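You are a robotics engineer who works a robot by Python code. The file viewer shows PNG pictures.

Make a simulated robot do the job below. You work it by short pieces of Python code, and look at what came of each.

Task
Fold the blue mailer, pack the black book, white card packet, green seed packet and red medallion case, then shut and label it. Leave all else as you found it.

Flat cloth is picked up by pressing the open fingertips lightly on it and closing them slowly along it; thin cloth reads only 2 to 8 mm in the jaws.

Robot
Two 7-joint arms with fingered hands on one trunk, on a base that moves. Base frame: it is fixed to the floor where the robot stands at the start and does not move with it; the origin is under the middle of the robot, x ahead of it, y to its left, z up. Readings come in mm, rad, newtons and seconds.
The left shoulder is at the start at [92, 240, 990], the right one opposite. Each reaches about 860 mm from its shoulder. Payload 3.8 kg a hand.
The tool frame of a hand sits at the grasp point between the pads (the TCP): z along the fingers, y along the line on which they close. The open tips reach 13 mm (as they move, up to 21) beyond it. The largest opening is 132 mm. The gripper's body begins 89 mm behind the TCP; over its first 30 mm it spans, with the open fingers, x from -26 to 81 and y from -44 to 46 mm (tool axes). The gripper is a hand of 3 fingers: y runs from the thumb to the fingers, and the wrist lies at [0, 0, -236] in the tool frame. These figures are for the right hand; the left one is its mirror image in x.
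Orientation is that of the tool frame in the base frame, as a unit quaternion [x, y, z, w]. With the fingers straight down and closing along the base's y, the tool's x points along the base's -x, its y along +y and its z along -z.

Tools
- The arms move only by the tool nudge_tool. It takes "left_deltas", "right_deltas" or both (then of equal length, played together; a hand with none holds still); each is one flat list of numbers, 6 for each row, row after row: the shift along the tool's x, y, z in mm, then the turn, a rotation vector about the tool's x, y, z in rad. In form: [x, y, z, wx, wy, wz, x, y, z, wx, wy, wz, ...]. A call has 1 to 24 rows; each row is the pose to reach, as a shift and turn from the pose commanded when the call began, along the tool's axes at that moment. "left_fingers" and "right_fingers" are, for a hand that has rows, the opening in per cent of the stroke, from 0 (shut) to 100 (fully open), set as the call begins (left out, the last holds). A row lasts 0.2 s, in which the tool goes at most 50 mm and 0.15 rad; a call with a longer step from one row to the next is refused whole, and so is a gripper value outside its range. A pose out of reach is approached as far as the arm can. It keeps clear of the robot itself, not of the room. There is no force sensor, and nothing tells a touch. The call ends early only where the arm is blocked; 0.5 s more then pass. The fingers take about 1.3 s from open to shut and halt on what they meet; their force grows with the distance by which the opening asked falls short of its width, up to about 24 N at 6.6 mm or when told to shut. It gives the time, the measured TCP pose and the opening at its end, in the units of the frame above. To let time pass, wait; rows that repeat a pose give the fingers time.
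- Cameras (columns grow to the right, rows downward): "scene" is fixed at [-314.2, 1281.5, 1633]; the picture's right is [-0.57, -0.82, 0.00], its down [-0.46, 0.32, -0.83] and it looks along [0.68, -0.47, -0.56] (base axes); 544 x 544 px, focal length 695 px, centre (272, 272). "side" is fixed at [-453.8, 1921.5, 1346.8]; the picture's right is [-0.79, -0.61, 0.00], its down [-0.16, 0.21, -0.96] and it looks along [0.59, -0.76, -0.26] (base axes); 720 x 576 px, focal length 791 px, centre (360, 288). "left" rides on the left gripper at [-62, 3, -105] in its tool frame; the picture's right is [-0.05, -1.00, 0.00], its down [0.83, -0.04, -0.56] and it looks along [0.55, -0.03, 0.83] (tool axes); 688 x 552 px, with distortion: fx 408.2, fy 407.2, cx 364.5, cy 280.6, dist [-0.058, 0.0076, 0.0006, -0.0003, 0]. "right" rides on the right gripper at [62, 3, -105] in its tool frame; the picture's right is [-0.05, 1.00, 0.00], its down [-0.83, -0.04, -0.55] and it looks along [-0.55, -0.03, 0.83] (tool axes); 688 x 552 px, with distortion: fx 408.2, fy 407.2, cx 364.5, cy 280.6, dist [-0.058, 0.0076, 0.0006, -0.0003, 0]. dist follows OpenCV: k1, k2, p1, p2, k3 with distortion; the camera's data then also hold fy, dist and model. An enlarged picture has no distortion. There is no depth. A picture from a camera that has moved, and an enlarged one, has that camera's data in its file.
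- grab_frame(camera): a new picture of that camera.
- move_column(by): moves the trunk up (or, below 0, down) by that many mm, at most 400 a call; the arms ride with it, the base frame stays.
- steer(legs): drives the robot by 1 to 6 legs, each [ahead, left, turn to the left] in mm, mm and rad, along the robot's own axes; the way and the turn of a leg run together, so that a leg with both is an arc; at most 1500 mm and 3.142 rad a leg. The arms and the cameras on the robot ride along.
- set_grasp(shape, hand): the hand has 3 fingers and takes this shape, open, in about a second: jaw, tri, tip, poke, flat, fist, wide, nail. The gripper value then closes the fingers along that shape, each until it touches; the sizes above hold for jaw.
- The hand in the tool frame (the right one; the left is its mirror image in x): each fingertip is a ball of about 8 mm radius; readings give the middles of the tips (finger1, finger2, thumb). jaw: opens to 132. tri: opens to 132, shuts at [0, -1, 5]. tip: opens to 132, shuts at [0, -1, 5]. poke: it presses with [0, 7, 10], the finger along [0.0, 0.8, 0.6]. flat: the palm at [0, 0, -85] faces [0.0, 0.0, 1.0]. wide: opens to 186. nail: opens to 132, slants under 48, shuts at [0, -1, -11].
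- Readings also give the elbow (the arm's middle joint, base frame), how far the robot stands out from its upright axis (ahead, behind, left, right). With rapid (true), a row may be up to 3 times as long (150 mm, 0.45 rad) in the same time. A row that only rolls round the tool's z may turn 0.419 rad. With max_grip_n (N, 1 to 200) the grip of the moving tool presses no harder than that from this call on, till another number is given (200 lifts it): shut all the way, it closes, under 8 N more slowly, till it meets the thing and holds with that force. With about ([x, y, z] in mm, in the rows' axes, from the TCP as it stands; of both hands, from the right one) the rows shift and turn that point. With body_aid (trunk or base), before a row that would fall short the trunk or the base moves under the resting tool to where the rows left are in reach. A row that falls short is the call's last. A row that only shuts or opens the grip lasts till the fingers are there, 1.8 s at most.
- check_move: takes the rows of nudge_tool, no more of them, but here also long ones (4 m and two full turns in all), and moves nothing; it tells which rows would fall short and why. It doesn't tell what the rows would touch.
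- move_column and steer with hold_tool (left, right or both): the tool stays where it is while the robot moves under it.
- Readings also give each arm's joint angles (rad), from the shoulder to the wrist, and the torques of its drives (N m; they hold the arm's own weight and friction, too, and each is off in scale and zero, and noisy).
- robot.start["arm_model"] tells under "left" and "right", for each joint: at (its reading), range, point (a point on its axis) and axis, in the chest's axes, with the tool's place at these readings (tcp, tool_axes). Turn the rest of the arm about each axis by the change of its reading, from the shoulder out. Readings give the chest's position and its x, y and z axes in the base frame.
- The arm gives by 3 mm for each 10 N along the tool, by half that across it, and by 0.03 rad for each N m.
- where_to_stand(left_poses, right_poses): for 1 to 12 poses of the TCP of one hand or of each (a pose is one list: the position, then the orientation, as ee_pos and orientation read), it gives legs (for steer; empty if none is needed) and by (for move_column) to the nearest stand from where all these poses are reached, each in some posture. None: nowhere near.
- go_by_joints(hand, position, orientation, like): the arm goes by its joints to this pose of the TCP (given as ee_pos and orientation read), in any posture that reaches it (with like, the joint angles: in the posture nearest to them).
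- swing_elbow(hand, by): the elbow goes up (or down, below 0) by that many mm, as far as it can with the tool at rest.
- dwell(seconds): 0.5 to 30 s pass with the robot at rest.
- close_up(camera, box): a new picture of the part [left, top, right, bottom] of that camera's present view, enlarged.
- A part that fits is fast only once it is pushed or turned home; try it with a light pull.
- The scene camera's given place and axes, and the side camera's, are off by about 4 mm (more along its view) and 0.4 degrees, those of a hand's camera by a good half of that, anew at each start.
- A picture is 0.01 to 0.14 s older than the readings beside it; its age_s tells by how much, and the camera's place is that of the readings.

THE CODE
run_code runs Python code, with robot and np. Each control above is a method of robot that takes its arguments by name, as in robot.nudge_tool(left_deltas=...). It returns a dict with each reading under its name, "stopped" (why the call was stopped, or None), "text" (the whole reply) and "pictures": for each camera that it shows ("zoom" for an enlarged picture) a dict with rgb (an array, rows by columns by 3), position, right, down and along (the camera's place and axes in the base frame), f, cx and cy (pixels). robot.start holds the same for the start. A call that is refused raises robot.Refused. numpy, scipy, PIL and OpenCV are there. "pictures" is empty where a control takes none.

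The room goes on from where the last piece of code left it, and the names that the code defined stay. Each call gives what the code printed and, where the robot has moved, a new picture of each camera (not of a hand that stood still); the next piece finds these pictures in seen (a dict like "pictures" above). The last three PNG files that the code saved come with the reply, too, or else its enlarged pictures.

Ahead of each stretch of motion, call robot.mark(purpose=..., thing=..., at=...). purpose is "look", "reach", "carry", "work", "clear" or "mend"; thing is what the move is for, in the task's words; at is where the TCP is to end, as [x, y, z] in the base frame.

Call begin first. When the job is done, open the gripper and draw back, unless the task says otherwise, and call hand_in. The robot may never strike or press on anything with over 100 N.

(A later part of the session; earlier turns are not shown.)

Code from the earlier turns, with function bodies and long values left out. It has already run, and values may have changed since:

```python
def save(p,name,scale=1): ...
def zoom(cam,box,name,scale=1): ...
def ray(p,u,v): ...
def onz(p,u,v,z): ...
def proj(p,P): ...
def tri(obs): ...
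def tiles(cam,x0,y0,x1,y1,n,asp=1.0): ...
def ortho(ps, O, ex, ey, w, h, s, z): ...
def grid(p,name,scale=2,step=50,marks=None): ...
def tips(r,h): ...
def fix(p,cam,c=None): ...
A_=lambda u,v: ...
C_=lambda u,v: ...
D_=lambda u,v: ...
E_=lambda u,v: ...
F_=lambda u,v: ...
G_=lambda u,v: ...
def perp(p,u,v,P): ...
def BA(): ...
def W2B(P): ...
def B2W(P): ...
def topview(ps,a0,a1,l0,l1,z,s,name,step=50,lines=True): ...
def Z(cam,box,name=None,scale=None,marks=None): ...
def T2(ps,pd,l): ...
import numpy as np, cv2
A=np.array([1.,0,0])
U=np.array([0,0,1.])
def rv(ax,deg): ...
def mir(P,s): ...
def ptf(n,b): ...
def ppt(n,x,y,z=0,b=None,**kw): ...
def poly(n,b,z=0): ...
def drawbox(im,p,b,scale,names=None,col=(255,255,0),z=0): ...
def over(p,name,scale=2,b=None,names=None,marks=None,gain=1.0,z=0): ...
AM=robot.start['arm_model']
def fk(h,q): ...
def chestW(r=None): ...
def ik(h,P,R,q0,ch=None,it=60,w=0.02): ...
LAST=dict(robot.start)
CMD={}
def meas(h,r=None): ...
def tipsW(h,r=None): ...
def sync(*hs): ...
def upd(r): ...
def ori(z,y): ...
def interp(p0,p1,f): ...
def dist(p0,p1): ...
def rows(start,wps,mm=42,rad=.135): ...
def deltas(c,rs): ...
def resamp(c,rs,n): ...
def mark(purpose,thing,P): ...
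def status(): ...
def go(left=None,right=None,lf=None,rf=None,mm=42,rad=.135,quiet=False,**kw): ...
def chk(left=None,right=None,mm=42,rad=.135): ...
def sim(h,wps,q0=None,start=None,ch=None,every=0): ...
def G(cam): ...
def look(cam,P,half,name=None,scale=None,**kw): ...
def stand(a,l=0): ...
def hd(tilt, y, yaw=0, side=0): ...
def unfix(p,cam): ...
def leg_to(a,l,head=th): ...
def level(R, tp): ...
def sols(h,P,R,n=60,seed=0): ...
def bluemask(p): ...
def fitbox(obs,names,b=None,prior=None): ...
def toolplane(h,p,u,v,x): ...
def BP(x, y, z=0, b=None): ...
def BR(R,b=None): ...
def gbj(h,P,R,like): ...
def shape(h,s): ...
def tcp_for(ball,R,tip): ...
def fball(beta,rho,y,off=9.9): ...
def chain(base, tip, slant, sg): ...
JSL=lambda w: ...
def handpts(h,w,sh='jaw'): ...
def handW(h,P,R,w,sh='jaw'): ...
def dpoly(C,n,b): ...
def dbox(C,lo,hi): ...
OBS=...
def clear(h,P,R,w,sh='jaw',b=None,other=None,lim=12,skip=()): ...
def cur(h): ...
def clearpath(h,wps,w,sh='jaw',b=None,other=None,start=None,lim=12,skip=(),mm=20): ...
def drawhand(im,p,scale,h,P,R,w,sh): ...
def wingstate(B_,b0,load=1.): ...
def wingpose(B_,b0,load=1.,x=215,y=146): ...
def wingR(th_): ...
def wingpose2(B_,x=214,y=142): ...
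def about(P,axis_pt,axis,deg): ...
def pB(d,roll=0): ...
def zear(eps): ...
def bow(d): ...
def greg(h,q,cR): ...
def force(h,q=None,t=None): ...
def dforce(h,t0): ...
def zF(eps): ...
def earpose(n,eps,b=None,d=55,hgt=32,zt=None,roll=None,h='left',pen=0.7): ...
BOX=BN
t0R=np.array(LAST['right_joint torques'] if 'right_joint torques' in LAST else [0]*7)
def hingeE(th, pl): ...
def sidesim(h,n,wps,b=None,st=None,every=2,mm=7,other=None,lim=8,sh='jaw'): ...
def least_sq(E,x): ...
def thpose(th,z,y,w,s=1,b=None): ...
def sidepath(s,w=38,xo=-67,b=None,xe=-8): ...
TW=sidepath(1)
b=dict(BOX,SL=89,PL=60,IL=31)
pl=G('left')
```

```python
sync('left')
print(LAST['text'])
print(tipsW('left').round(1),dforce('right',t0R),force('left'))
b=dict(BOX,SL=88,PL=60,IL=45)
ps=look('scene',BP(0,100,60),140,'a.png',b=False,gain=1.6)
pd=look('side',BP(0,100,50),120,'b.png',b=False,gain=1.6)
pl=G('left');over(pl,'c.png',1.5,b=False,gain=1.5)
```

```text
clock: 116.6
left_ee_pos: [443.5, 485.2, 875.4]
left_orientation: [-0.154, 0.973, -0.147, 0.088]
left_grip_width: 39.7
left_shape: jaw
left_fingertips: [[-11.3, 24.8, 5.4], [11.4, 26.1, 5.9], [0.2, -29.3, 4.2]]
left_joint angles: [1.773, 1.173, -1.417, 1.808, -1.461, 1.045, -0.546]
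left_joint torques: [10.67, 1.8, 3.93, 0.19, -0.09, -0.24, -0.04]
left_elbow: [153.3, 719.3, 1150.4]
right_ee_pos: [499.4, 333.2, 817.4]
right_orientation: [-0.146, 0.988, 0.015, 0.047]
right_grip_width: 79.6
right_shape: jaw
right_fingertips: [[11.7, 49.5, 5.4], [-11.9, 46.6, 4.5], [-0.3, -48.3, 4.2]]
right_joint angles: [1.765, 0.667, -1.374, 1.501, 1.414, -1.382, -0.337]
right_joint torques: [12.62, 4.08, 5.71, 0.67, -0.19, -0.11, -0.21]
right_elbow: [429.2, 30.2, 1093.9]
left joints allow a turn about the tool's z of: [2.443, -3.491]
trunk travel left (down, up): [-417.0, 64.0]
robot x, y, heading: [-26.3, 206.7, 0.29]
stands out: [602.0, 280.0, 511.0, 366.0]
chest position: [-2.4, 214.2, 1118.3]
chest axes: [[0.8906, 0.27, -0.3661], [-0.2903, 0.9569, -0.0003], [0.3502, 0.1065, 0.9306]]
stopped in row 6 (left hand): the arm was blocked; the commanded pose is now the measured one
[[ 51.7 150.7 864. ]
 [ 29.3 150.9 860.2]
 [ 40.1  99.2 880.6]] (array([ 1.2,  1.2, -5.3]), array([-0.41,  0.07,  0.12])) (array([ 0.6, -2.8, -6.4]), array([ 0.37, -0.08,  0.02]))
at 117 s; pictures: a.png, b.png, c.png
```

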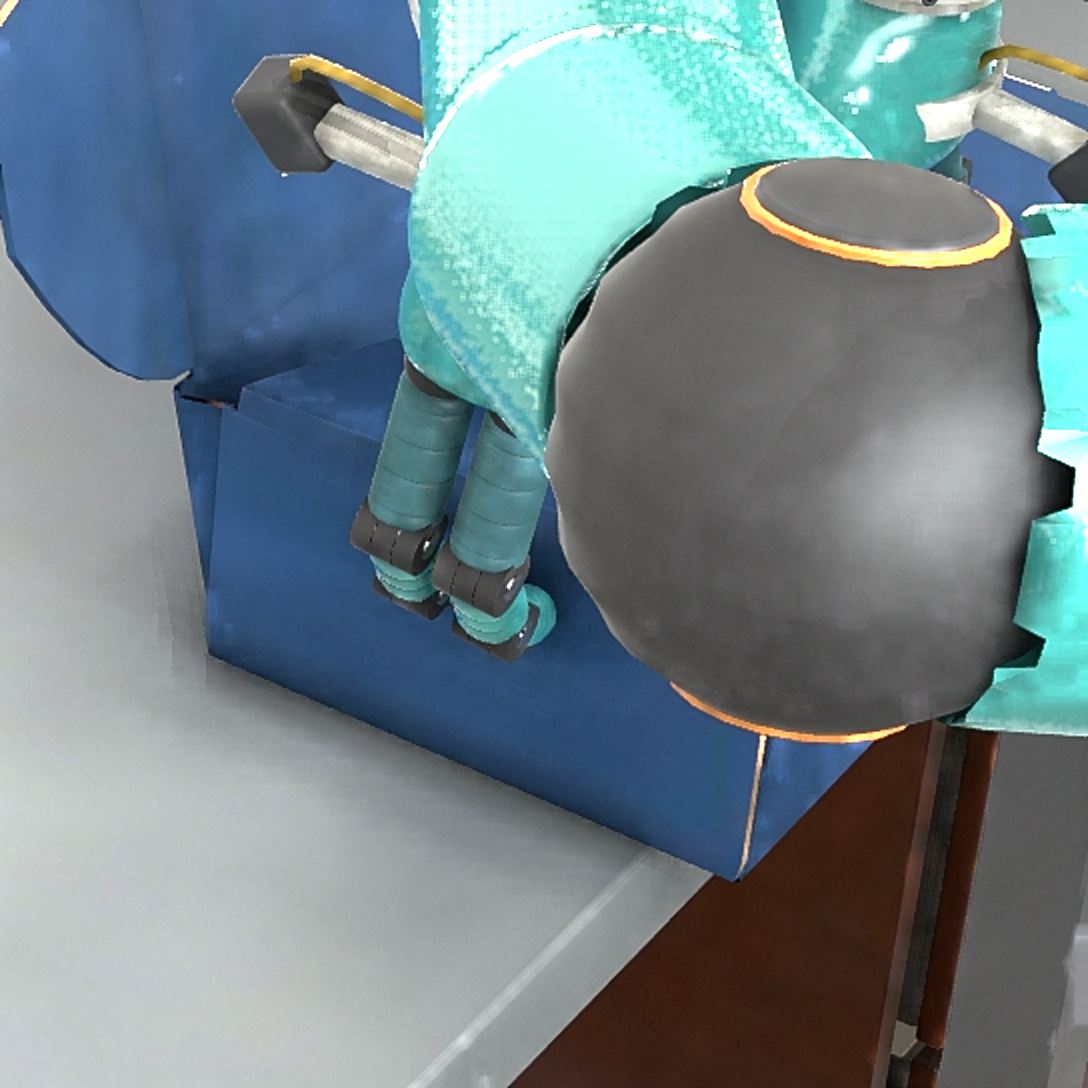

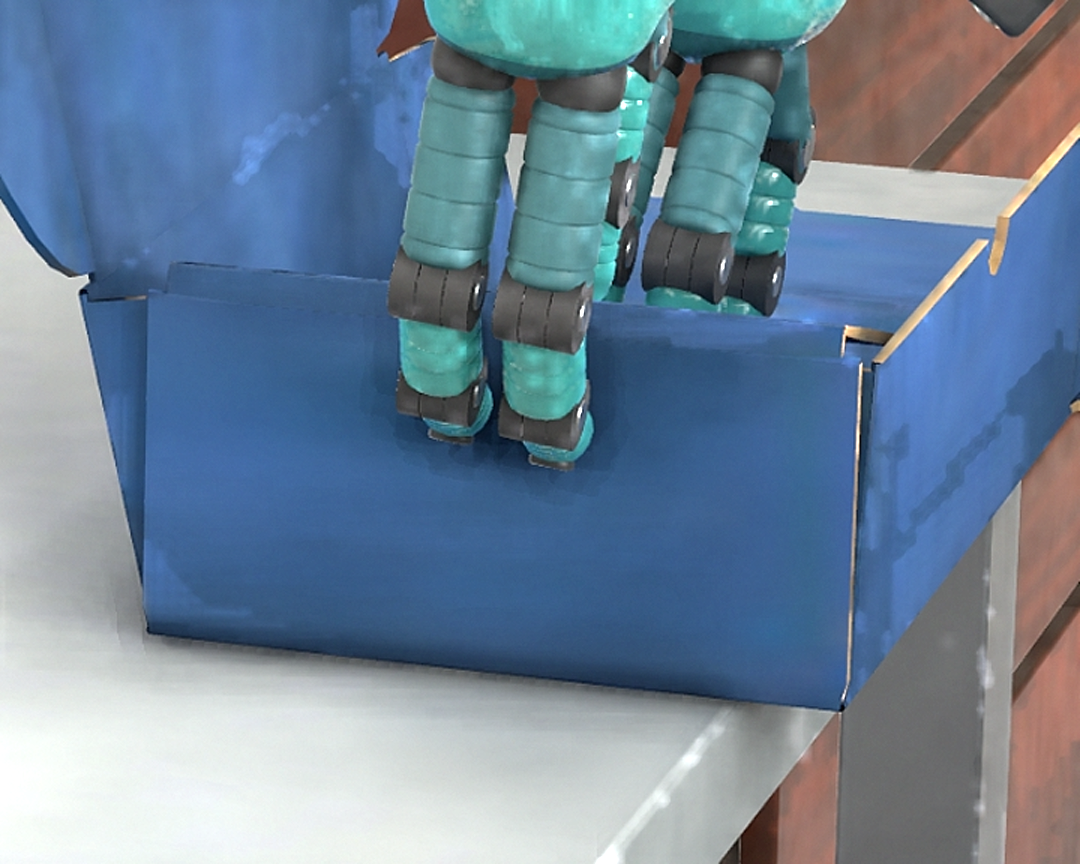

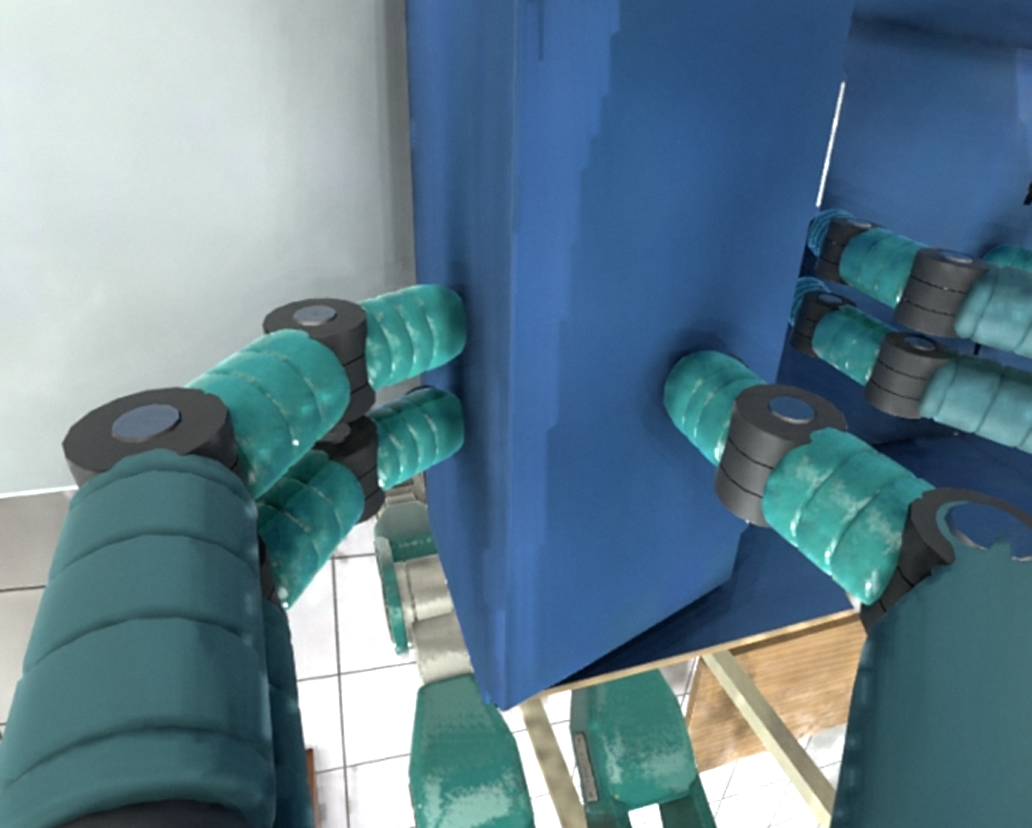

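```python
obs=[(pd,1.5,148,632,'SL',(80.4,123,-1.4)),(pd,1.5,842,710,'SL',(-80.4,123,-1.4)),(pd,1.5,149,292,'SL',(80.4,202.8,-1.4)),(pd,1.5,859,364,'SL',(-80.4,202.8,-1.4)),
(ps,2,208,654,'SL',(80.4,123,-1.4)),(ps,2,738,880,'SL',(-80.4,123,-1.4)),(ps,2,221,408,'SL',(80.4,202.8,-1.4)),
(pd,1.5,171,264,'IL',(76.4,207,-1.4)),(pd,1.5,845,326,'IL',(-76.4,207,-1.4)),(ps,2,243,387,'IL',(76.4,207,-1.4)),
(pl,1.5,731,578,'IL',(-73,284.2,-1.4)),
(pd,1.5,81,290,'B',(156.7,121,-1.4)),(ps,2,174,389,'B',(156.7,121,-1.4)),(pd,1.5,877,362,'F',(-156.6,121,0))]
b=fitbox(obs,['a','l','yaw','SL','PL','IL','B','F'],b=dict(BOX,SL=88,PL=40,IL=70))
over(ps,'a.png',2,b=b,gain=1.5);over(pd,'b.png',1.5,b=b,gain=1.5)
pr=G('right');over(pr,'c.png',1.5,b=b,gain=1.5)
```

```text
{'a': 44.8, 'l': 21.9, 'yaw': 0.1, 'SL': 88.3, 'PL': 36.9, 'IL': 71.2, 'B': 77.2, 'F': 87.0} res [0.9 1.  0.8 0.8 1.1 1.2 0.3 0.5 0.4 0.2 0.  1.2 0.4 0.8]
at 117 s; pictures: a.png, b.png, c.png
```

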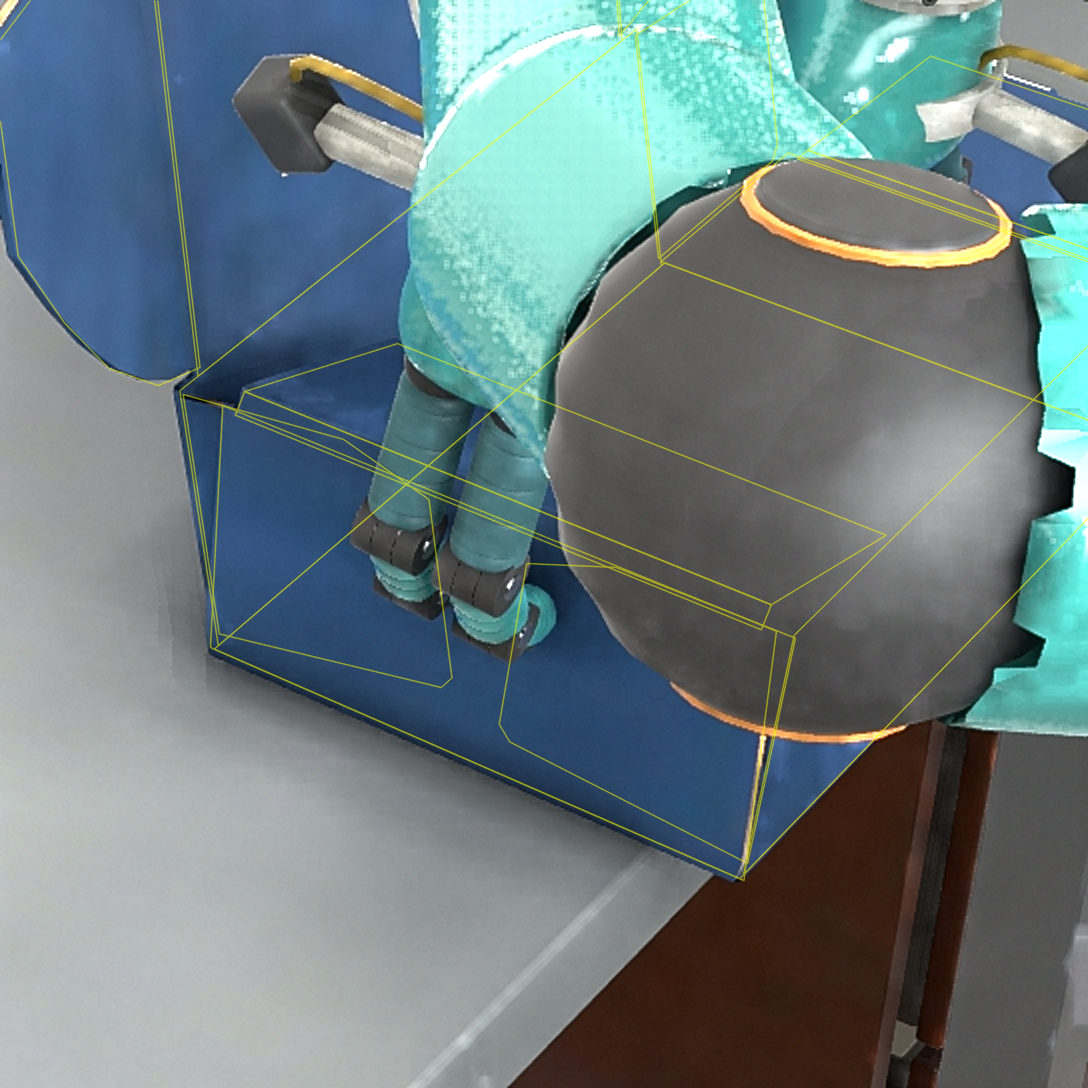

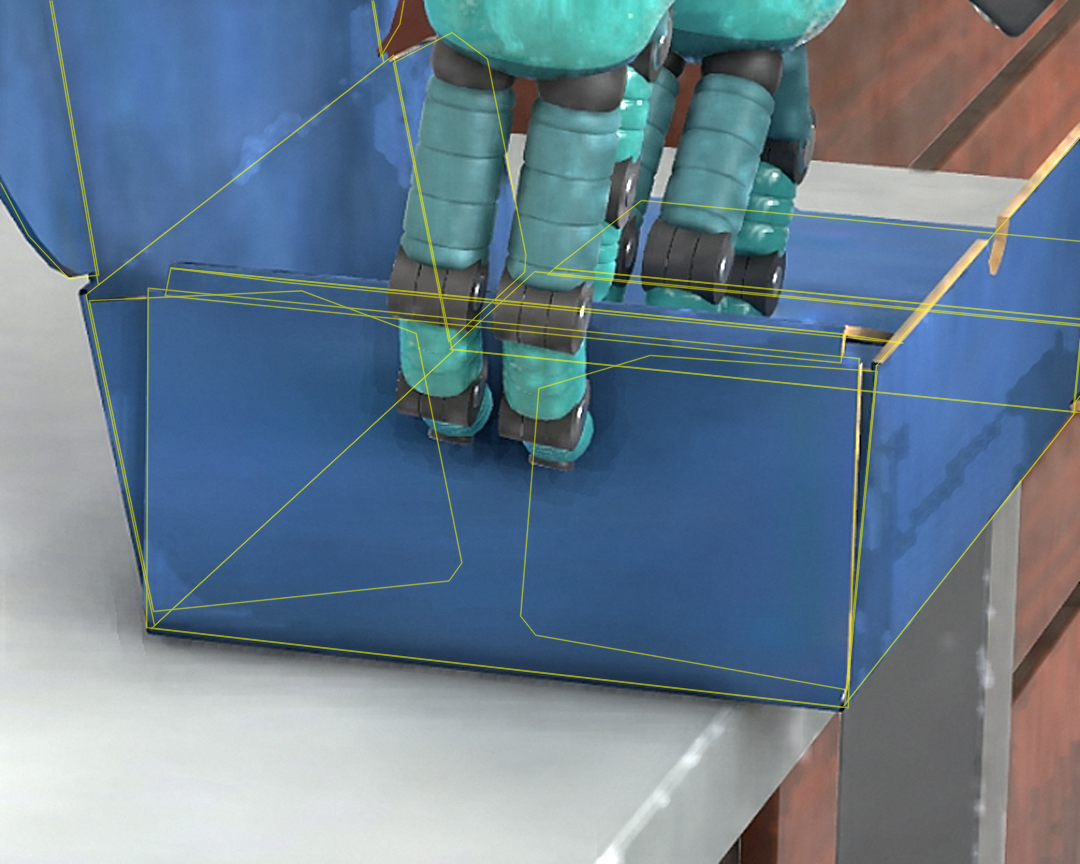

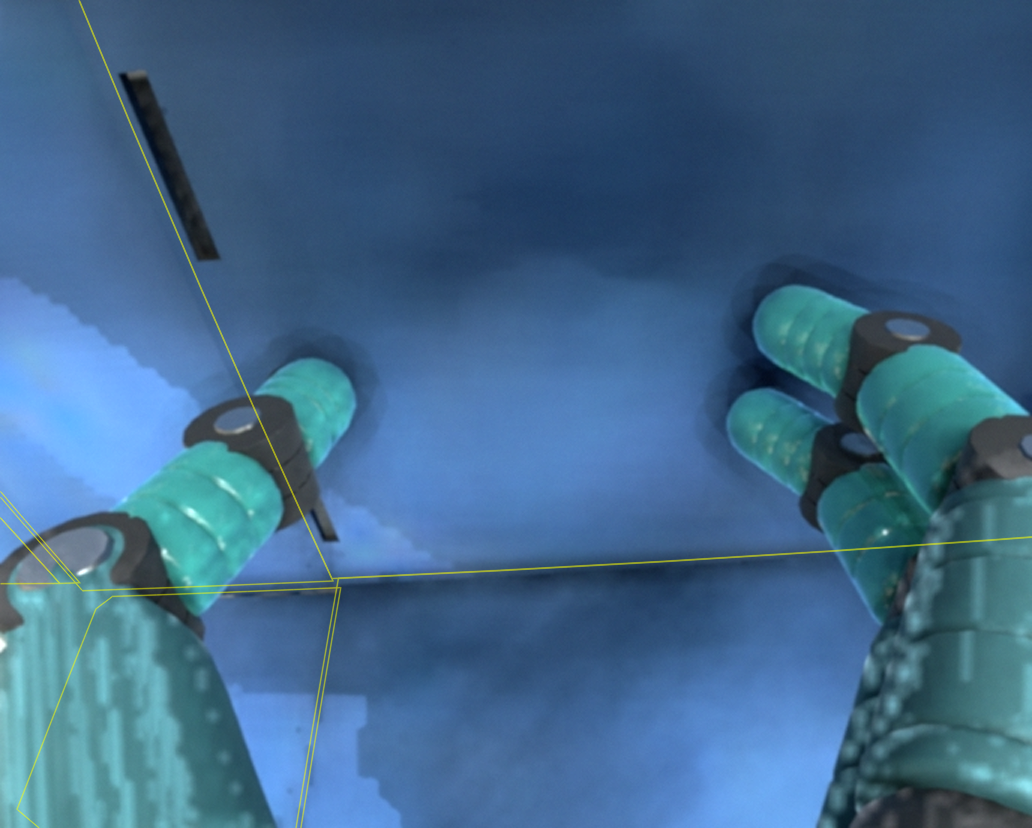

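```python
BOX.update(b);sync('right')
def earpinch(n,b,d=50,hgt=40,phi=25,thumb_out=True,off=0):
    sx=1 if n[1]=='B' else -1;sy=1 if n[2]=='L' else -1
    Rp,tp=ptf(n,b);P=Rp@np.array([sx*(79.2+hgt),sy*(119.8+d),off])+tp
    z=Rp@np.array([-sx*np.cos(np.radians(phi)),-sy*np.sin(np.radians(phi)),0]);R=ori(z,Rp[:,2]*(1 if thumb_out else -1))
    return P-R[:,2]*5,R
def armclear(h,wps,q0=None,start=None,ch=None):
    q=np.array(LAST[h+'_joint angles'] if q0 is None else q0);m=(1e9,);rg=np.array(AM[h]['range']);mg=np.full(7,9.);worst=0
    for P,R in rows(start or CMD[h],[w[:2] for w in wps]):
        q,e,a,pts=ik(h,P,R,q,ch);seg=np.linspace(pts[3],P-R[:,2]*236,12);d=(dbox(seg,*OBS['cab'])-np.linspace(55,44,12)).min();mg=np.minimum(mg,np.minimum(q-rg[:,0],rg[:,1]-q));worst=max(worst,e,a*200)
        if d<m[0]: m=(d.round(0),P.round(0),pts[3].round(0))
    print('arm-cabinet',m,'worst',round(worst,1),'margins',mg.round(2),'q',q.round(2));return q
for phi in (20,25,30):
  for d in (50,56):
    g=earpinch('eBR',BOX,d,40,phi);g2=earpinch('eBR',dict(BOX,B=90),d,40,phi)
    print(phi,d,g[0].round(0),clear('right',*g,36,lim=20,skip=('eBR',)),clear('right',*g,3,lim=20,skip=('eBR',)))
g=earpinch('eBR',BOX,56,42,25);pre=(g[0]-g[1][:,2]*42,g[1])
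P0,R0=CMD['right']
trR=[(P0+np.array([0,-8,28]),R0),(np.array([68,-140,875.]),interp((P0,R0),g,.55)[1]),(pre[0]+np.array([-25,-12,8]),interp((P0,R0),g,.92)[1]),pre,g]
q=armclear('right',trR)
clearpath('right',trR,40,other=cur('left'),lim=15)
armclear('right',[earpinch('eBR',dict(BOX,B=90),56,42,25)],q0=q,start=g)
chk(right=trR)
```

```text
20 50 [ 134. -149.  846.] ['wR:dbox -11'] ['wR:dbox -11']
20 56 [ 134. -155.  846.] ['wR:dbox -9'] ['wR:dbox -9']
25 50 [ 134. -150.  846.] ['wR:dbox -5'] ['wR:dbox -5']
25 56 [ 134. -156.  846.] ['wR:dbox 1'] ['wR:dbox 1']
30 50 [ 134. -150.  846.] ['wR:dbox 5'] ['wR:dbox 5']
30 56 [ 134. -156.  846.] ['wR:dbox 11'] ['wR:dbox 11']
arm-cabinet (np.float64(26.0), array([ 135., -156.,  848.]), array([-109., -319., 1079.])) worst 0.1 margins [1.17 1.09 1.21 0.53 0.93 0.35 0.16] q [ 1.67  0.69 -1.11  0.66  1.89 -1.58 -2.8 ]
   [ 49. -37. 831.] ['base:f1T 14']
   [  93. -163.  884.] ['eBR:thT 13']
   [ 101. -170.  887.] ['eBR:thT 10']
   [ 110. -178.  890.] ['eBR:thT 12']
   [ 118. -186.  893.] ['cab:cam 13']
   [ 140. -168.  873.] ['wR:dbox 13']
   [ 137. -162.  860.] ['wR:dbox 7']
   [ 135. -156.  848.] ['wR:dbox 1']
arm-cabinet (np.float64(20.0), array([ 130., -156.,  848.]), array([-125., -363., 1076.])) worst 0.0 margins [1.36 1.23 1.48 0.93 1.01 0.57 0.31] q [ 1.55  0.92 -1.07  1.18  1.79 -1.32 -2.62]
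every row is in reach
right fingertips at the last pose, as now bent (base frame): [[571.0, 218.0, 847.0], [569.0, 240.0, 856.0], [660.0, 256.0, 831.0]]
at 117 s; pictures: scene, side
```

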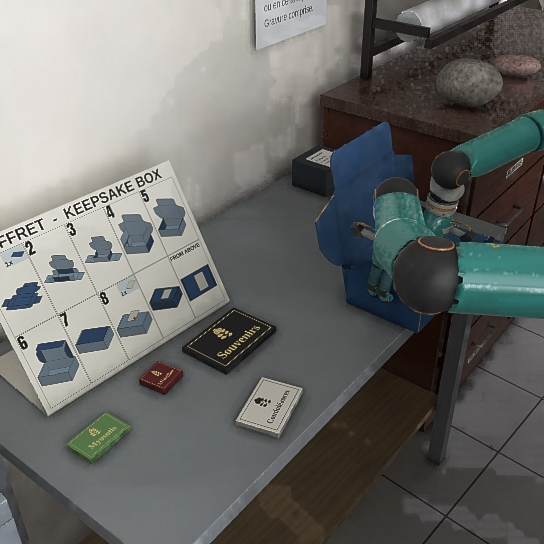

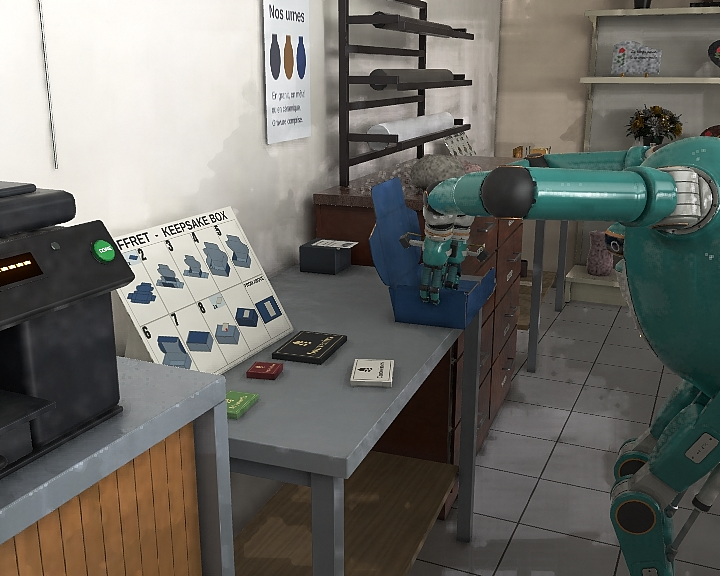

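```python
b90=dict(BOX,B=90)
g90=earpinch('eBR',b90,54,42,29);gin=(g90[0]+A*7,g90[1])
print(clear('right',*g90,3,b=b90,lim=25,skip=('eBR',)))
pre=(gin[0]+np.array([3,-12,42]),gin[1])
trR=[(P0+np.array([0,-10,30]),R0),(np.array([66,-125,880.]),interp((P0,R0),gin,.55)[1]),(pre[0]+np.array([-35,2,2]),interp((P0,R0),gin,.93)[1]),pre,gin]
q=armclear('right',trR)
clearpath('right',trR,46,other=cur('left'),lim=15)
armclear('right',[g90],q0=q,start=gin)
chk(right=trR)
```

```text
['wR:dbox 7']
arm-cabinet (np.float64(12.0), array([ 131., -154.,  849.]), array([-140., -393., 1069.])) worst 0.0 margins [1.16 1.12 1.21 0.81 0.96 0.59 0.31] q [ 1.54  0.91 -1.05  1.12  1.85 -1.3  -2.69]
   [ 49. -38. 832.] ['base:f1T 15']
   [  90. -153.  889.] ['eBR:thT 14']
   [  95. -159.  891.] ['eBR:thT 13']
   [  99. -164.  893.] ['eBR:thT 14']
   [ 117. -165.  892.] ['eBR:thT 13']
   [ 132. -158.  863.] ['eBR:thd 15']
   [ 131. -154.  849.] ['eBR:thm 11']
arm-cabinet (np.float64(12.0), array([ 124., -154.,  849.]), array([-144., -399., 1068.])) worst 0.0 margins [1.44 1.33 1.53 1.13 1.02 0.71 0.34] q [ 1.52  0.93 -1.04  1.17  1.84 -1.29 -2.66]
every row is in reach
right fingertips at the last pose, as now bent (base frame): [[568.0, 219.0, 836.0], [564.0, 240.0, 848.0], [658.0, 257.0, 843.0]]
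at 117 s; pictures: scene, side
```

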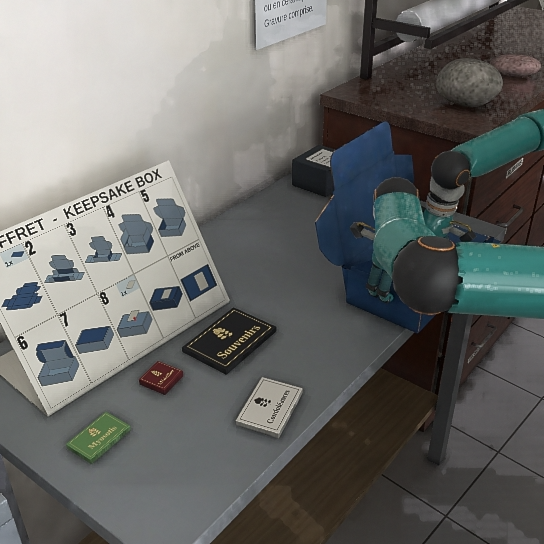

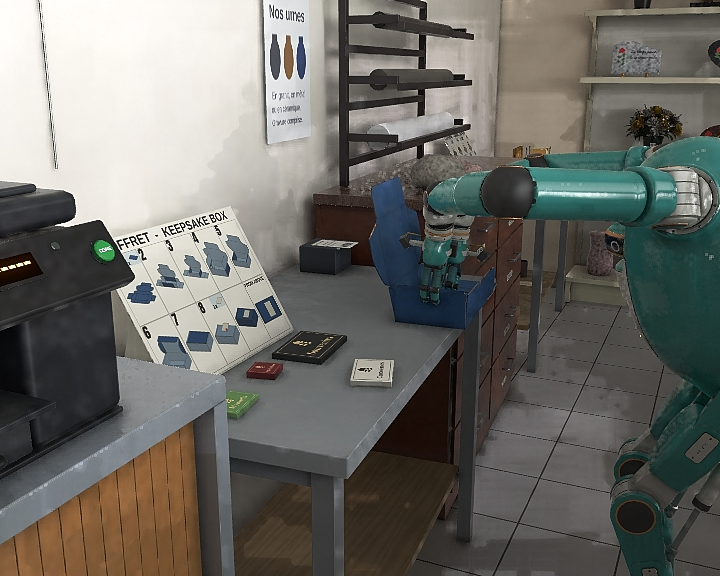

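```python
mark('mend','blue mailer: square the back wall by its right ear',gin[0])
go(right=[(*trR[0],20)]+trR[1:4],rf=35)
P,R=meas('right');el=B2W(LAST['right_elbow']);seg=np.linspace(el,P-R[:,2]*236,12);print((dbox(seg,*OBS['cab'])).round(0))
ps=look('scene',BP(60,-120,120),260,'a.png',gain=1.2)
pd=look('side',BP(0,50,60),200,'b.png',gain=1.3)
pr=G('right');over(pr,'c.png',1.5,gain=1.2)
```

```text
left [ 40.3 128.5 874.9] err [ 0.5  0.2 -0.5] [ 1.3 -0.1 -0.1] w 39.4 jaw q [ 1.78  1.16 -1.43  1.8  -1.47  1.06 -0.54] elb [-164.  434. 1152.]
right [ 133.2 -165.9  886.2] err [-1.1  0.2 -4.6] [-0.1 -0.  -0.2] w 46.4 jaw q [ 1.6   0.95 -1.06  1.13  1.9  -1.35 -2.68] elb [-140. -400. 1093.]
[198. 176. 155. 136. 119. 105.  95.  92.  92.  94.  97. 101.]
at 121 s; pictures: scene, right, side, a.png, b.png, c.png
```

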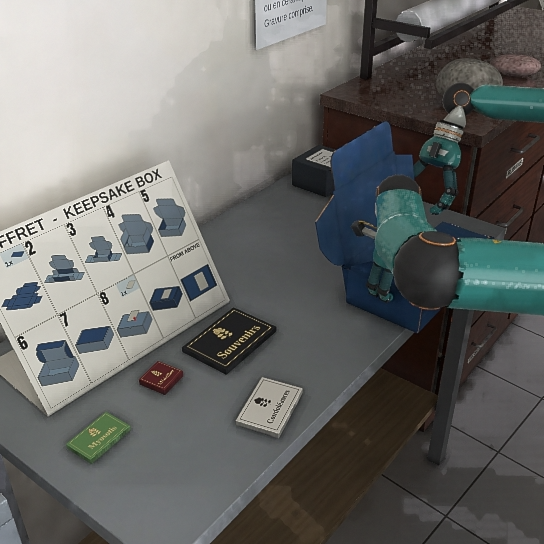

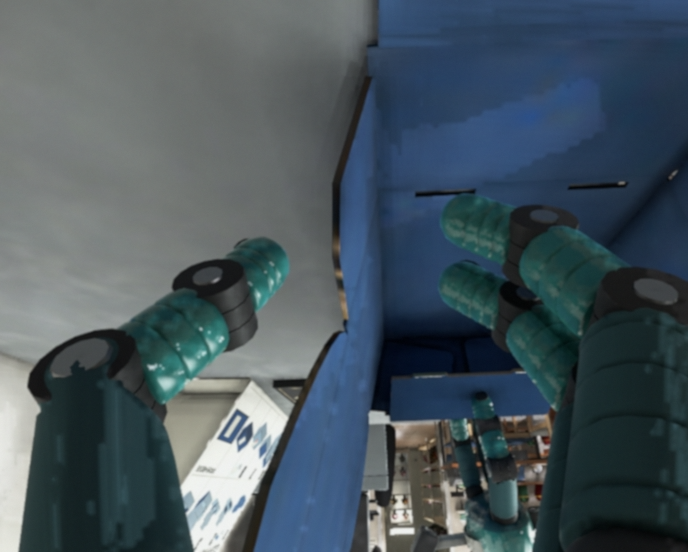

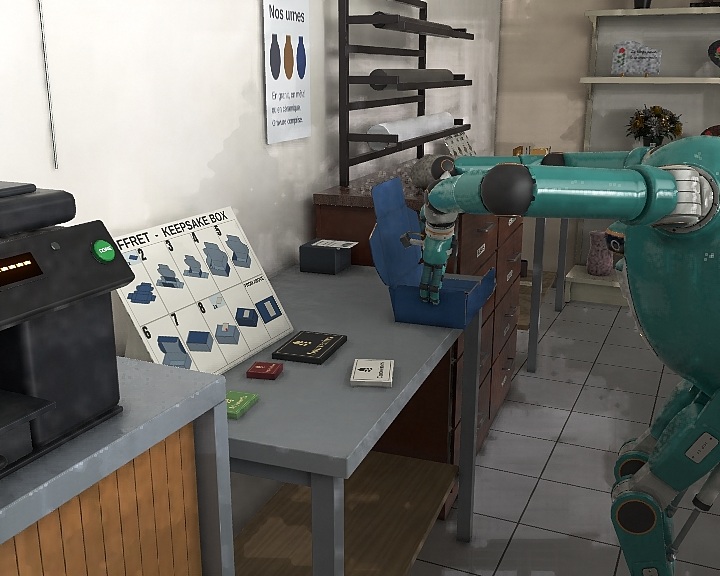

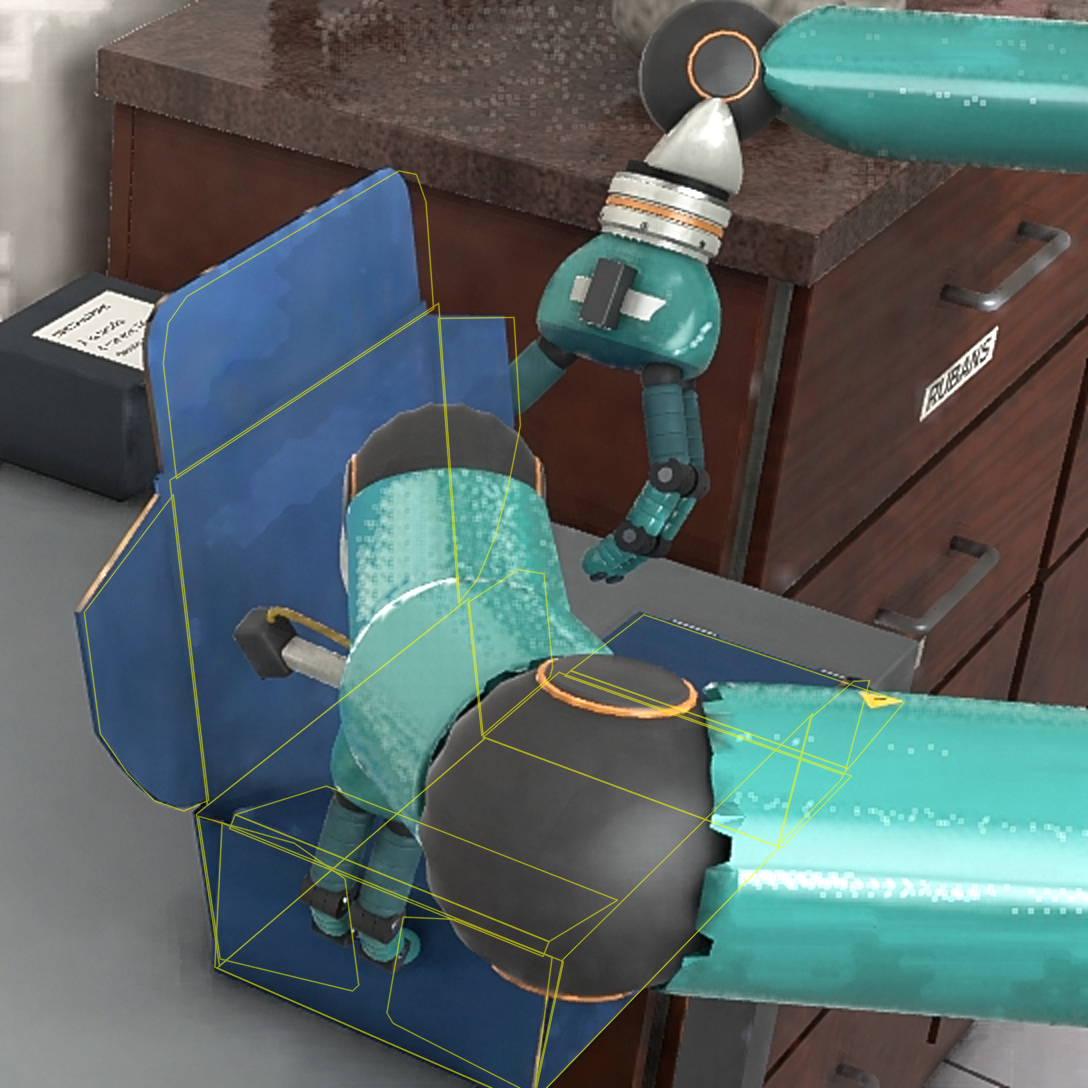

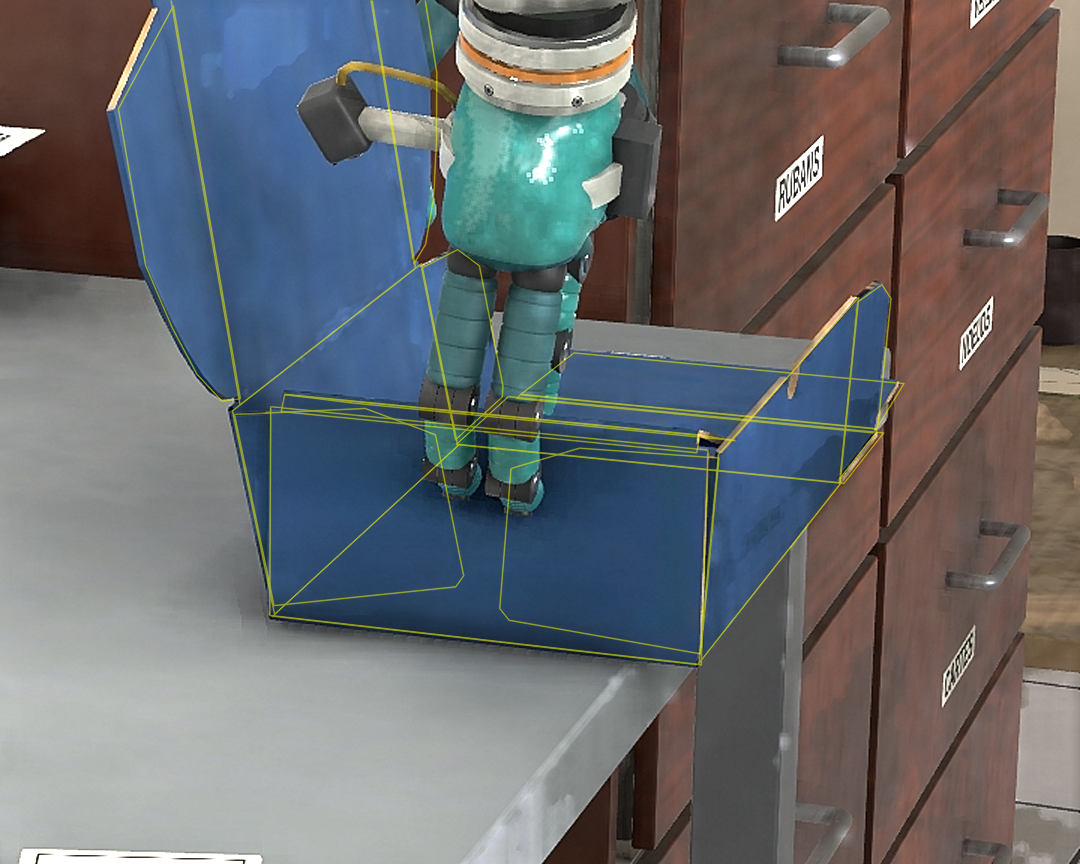

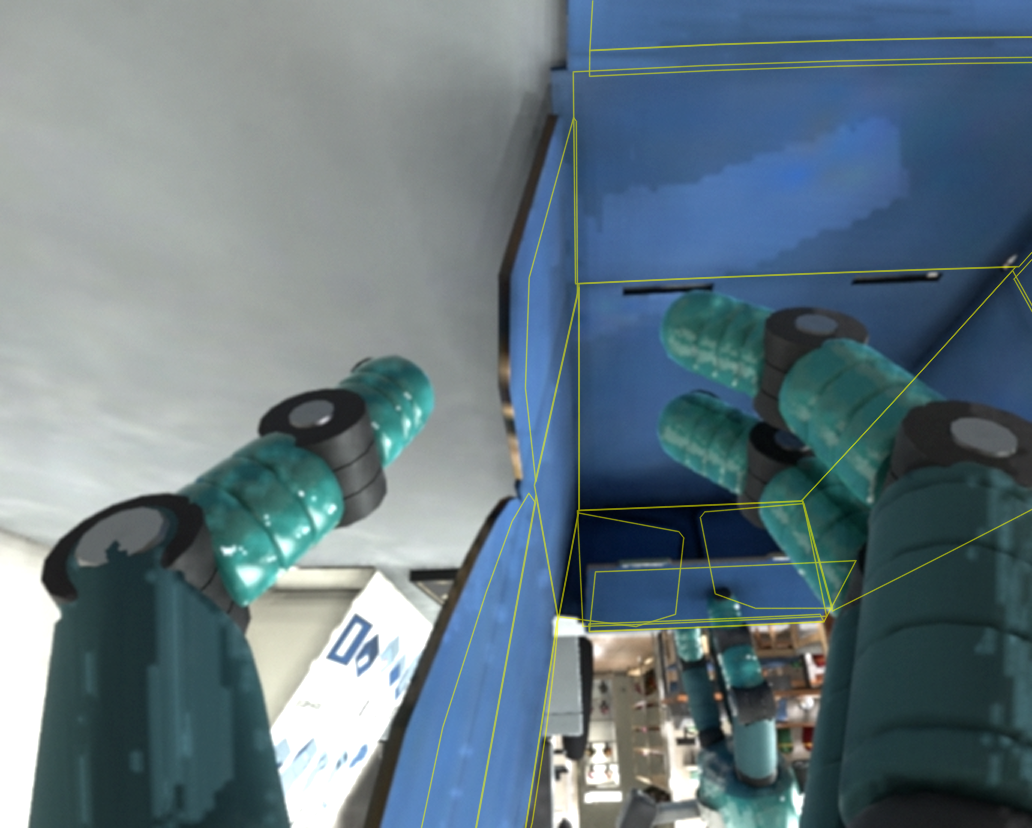

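```python
sync('right')
obs2=[(pd,1.5,270,617,'SL',(80.4,123,-1.4)),(pd,1.5,701,665,'SL',(-80.4,123,-1.4)),(ps,2,216,969,'SL',(80.4,123,-1.4)),
(pr,1.5,552,68,'SR',(80.4,-202.8,1.4)),(pr,1.5,505,275,'eBR',(138.8,-194.8,0)),(pr,1.5,623,291,'base',(58,-116.6,1.4)),(pr,1.5,713,287,'base',(25,-116.6,1.4)),(pr,1.5,852,282,'base',(-25,-116.6,1.4)),(pr,1.5,941,276,'base',(-58,-116.6,1.4)),(pd,1.5,229,404,'B',(156.7,121,-1.4))]
b=fitbox(obs2,['a','l','yaw','B']);BOX.update(b)
p=look('right',BP(0,110,40),110,'a.png',gain=2.0,b=False)
over(pr,'c.png',1.5,gain=1.2)
```

```text
{'a': 47.6, 'l': 19.0, 'yaw': 1.1, 'B': 78.0} res [0.9 1.  1.5 1.3 0.5 0.7 1.  0.8 1.  2.2]
at 121 s; pictures: a.png, c.png
```

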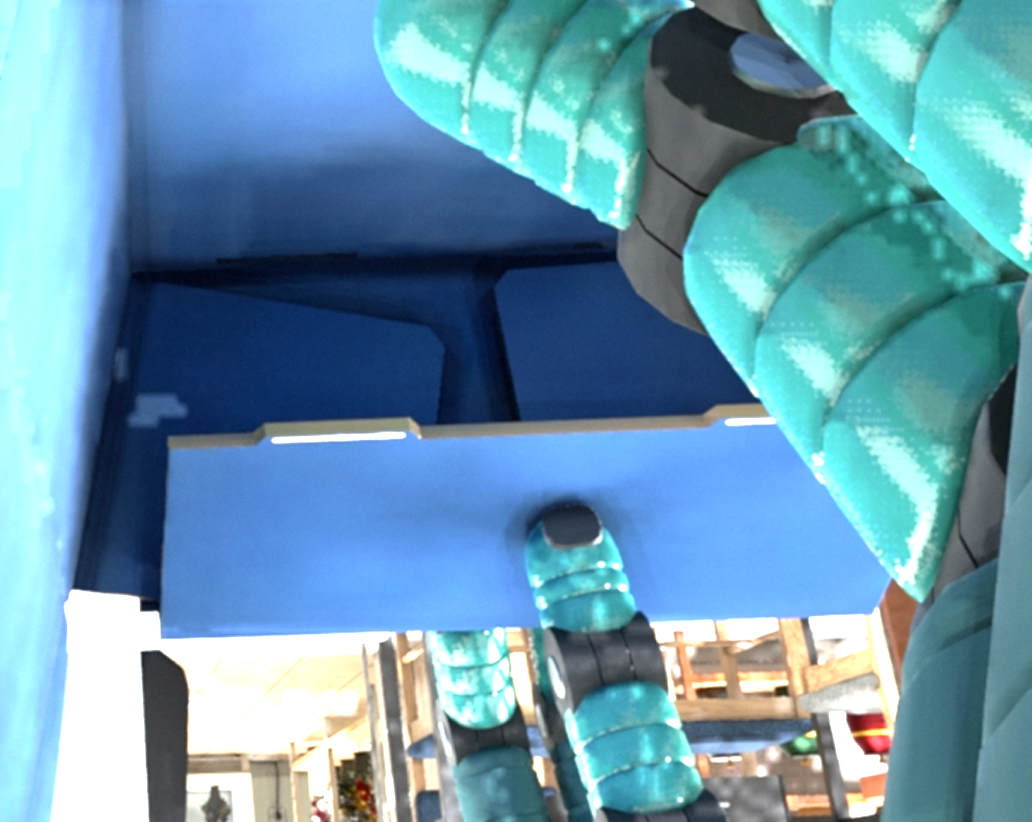

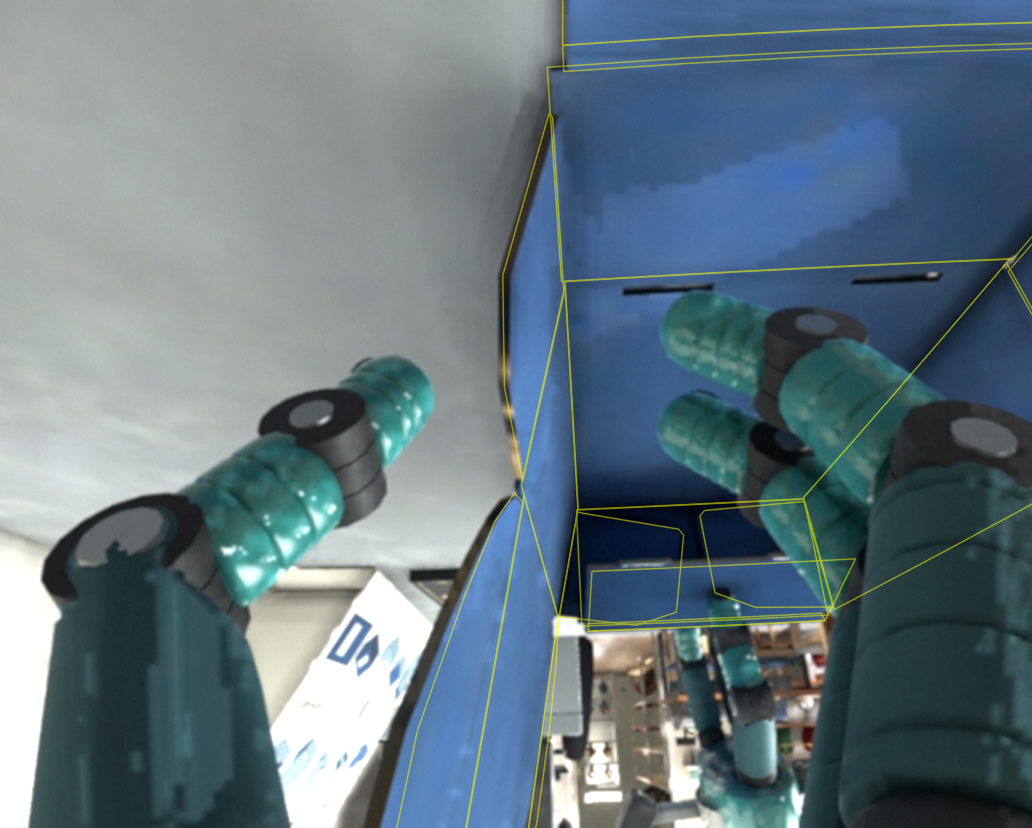

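```python
b90=dict(BOX,B=90.5)
g90=earpinch('eBR',b90,53,42,30);gin=(g90[0]+A*8,g90[1])
print(g90[0],clear('right',*g90,3,b=b90,lim=25,skip=('eBR',)))
clearpath('right',[gin],46,lim=15);armclear('right',[gin,g90])
Lu=thpose((-8,84.5,100),(.14,-.45,-.88),(0,.88,-.45),38)
Lu2=thpose((-14,84.5,100),(.14,-.45,-.88),(0,.88,-.45),38)
for X in (Lu,Lu2):
    C,r_,N=handW('left',X[0],X[1],38);Rb,tb=ptf('base',BOX);print(((C[np.isin(N,['f1T','f2T','thT'])]-tb)@Rb).round(1),clear('left',*X,b=dict(b90,PL=35,IL=45),lim=30))
print(((tipsW('left')-tb)@Rb).round(1),meas('left')[1].round(2))
```

```text
[ 129.8470484  -154.76720911  848.72836291] ['wR:dbox 8']
   [ 136. -160.  867.] ['eBR:thd 13']
   [ 138. -155.  849.] ['eBR:thm 12']
arm-cabinet (np.float64(10.0), array([ 130., -155.,  849.]), array([-142., -395., 1068.])) worst 0.0 margins [1.42 1.29 1.51 1.03 0.99 0.71 0.25] q [ 1.52  0.91 -1.03  1.12  1.86 -1.3  -2.72]
[[  4.  133.8  74.5]
 [-19.8 132.3  71.5]
 [ -7.9  84.5  97.8]] ['eFL:f2T 5', 'eBL:f1T 9', 'SL:f2T -2', 'PL:f1T 0', 'IL:thT -4', 'wL:cam 13']
[[ -2.  133.8  74.5]
 [-25.8 132.3  71.5]
 [-13.9  84.5  97.8]] ['eFL:f2T 5', 'eBL:f1T 11', 'SL:f2T -2', 'PL:f1T 0', 'IL:thT -4', 'wL:cam 19']
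[[  7.7 132.3  62.1]
 [-16.3 132.8  58.2]
 [ -5.5  80.5  77. ]] [[-0.99  0.    0.13]
 [-0.04  0.96 -0.29]
 [-0.13 -0.29 -0.95]]
at 121 s; pictures: none, as the robot has not moved
```

```python
Lu=thpose((-7,86,98),(.1,-.5,-.86),(0,.86,-.5),38)
Lu2=thpose((-13,86,98),(.1,-.5,-.86),(0,.86,-.5),38)
go(left=[(*Lu[:2],8)],right=[(*gin,14)],quiet=True)
go(right=[(gin[0]-A*1,gin[1])],rf=0,max_grip_n=200,quiet=True)
go(left=[(*Lu2[:2],4)],right=[(*g90,4)])
print(LAST['right_fingertips'],LAST['left_fingertips'],force('right'),force('left'))
b=dict(b90,PL=40,IL=48)
ps=look('scene',BP(40,0,120),260,'a.png',b=b,gain=1.2)
pd=look('side',BP(0,80,60),160,'b.png',b=b,gain=1.3)
pr=G('right');over(pr,'c.png',1.5,b=b,gain=1.3)
```

```text
left [ 32.9 131.  884.3] err [ 0.9  0.3 -4.5] [1.3 0.1 0.5] w 37.4 jaw q [ 1.66  1.26 -1.33  1.82 -1.3   0.94 -0.68] elb [-193.  463. 1143.]
right [ 132.8 -154.2  849.6] err [3.  0.6 0.9] [-0.   0.   0.2] w 0.5 jaw q [ 1.55  0.92 -1.09  1.12  1.9  -1.28 -2.73] elb [-139. -395. 1075.]
[[12.6, 11.9, 4.8], [-11.3, 7.1, 4.7], [0.2, -6.1, 2.8]] [[-12.5, 27.0, 5.1], [11.6, 26.7, 6.3], [0.7, -27.9, 4.4]] (array([ 0.1, -2.2,  1. ]), array([ 0.07, -0.22,  0.02])) (array([-1.9, -1. ,  0.3]), array([ 0.36, -0.14,  0.08]))
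at 125 s; pictures: scene, right, left, side, a.png, b.png, c.png
```

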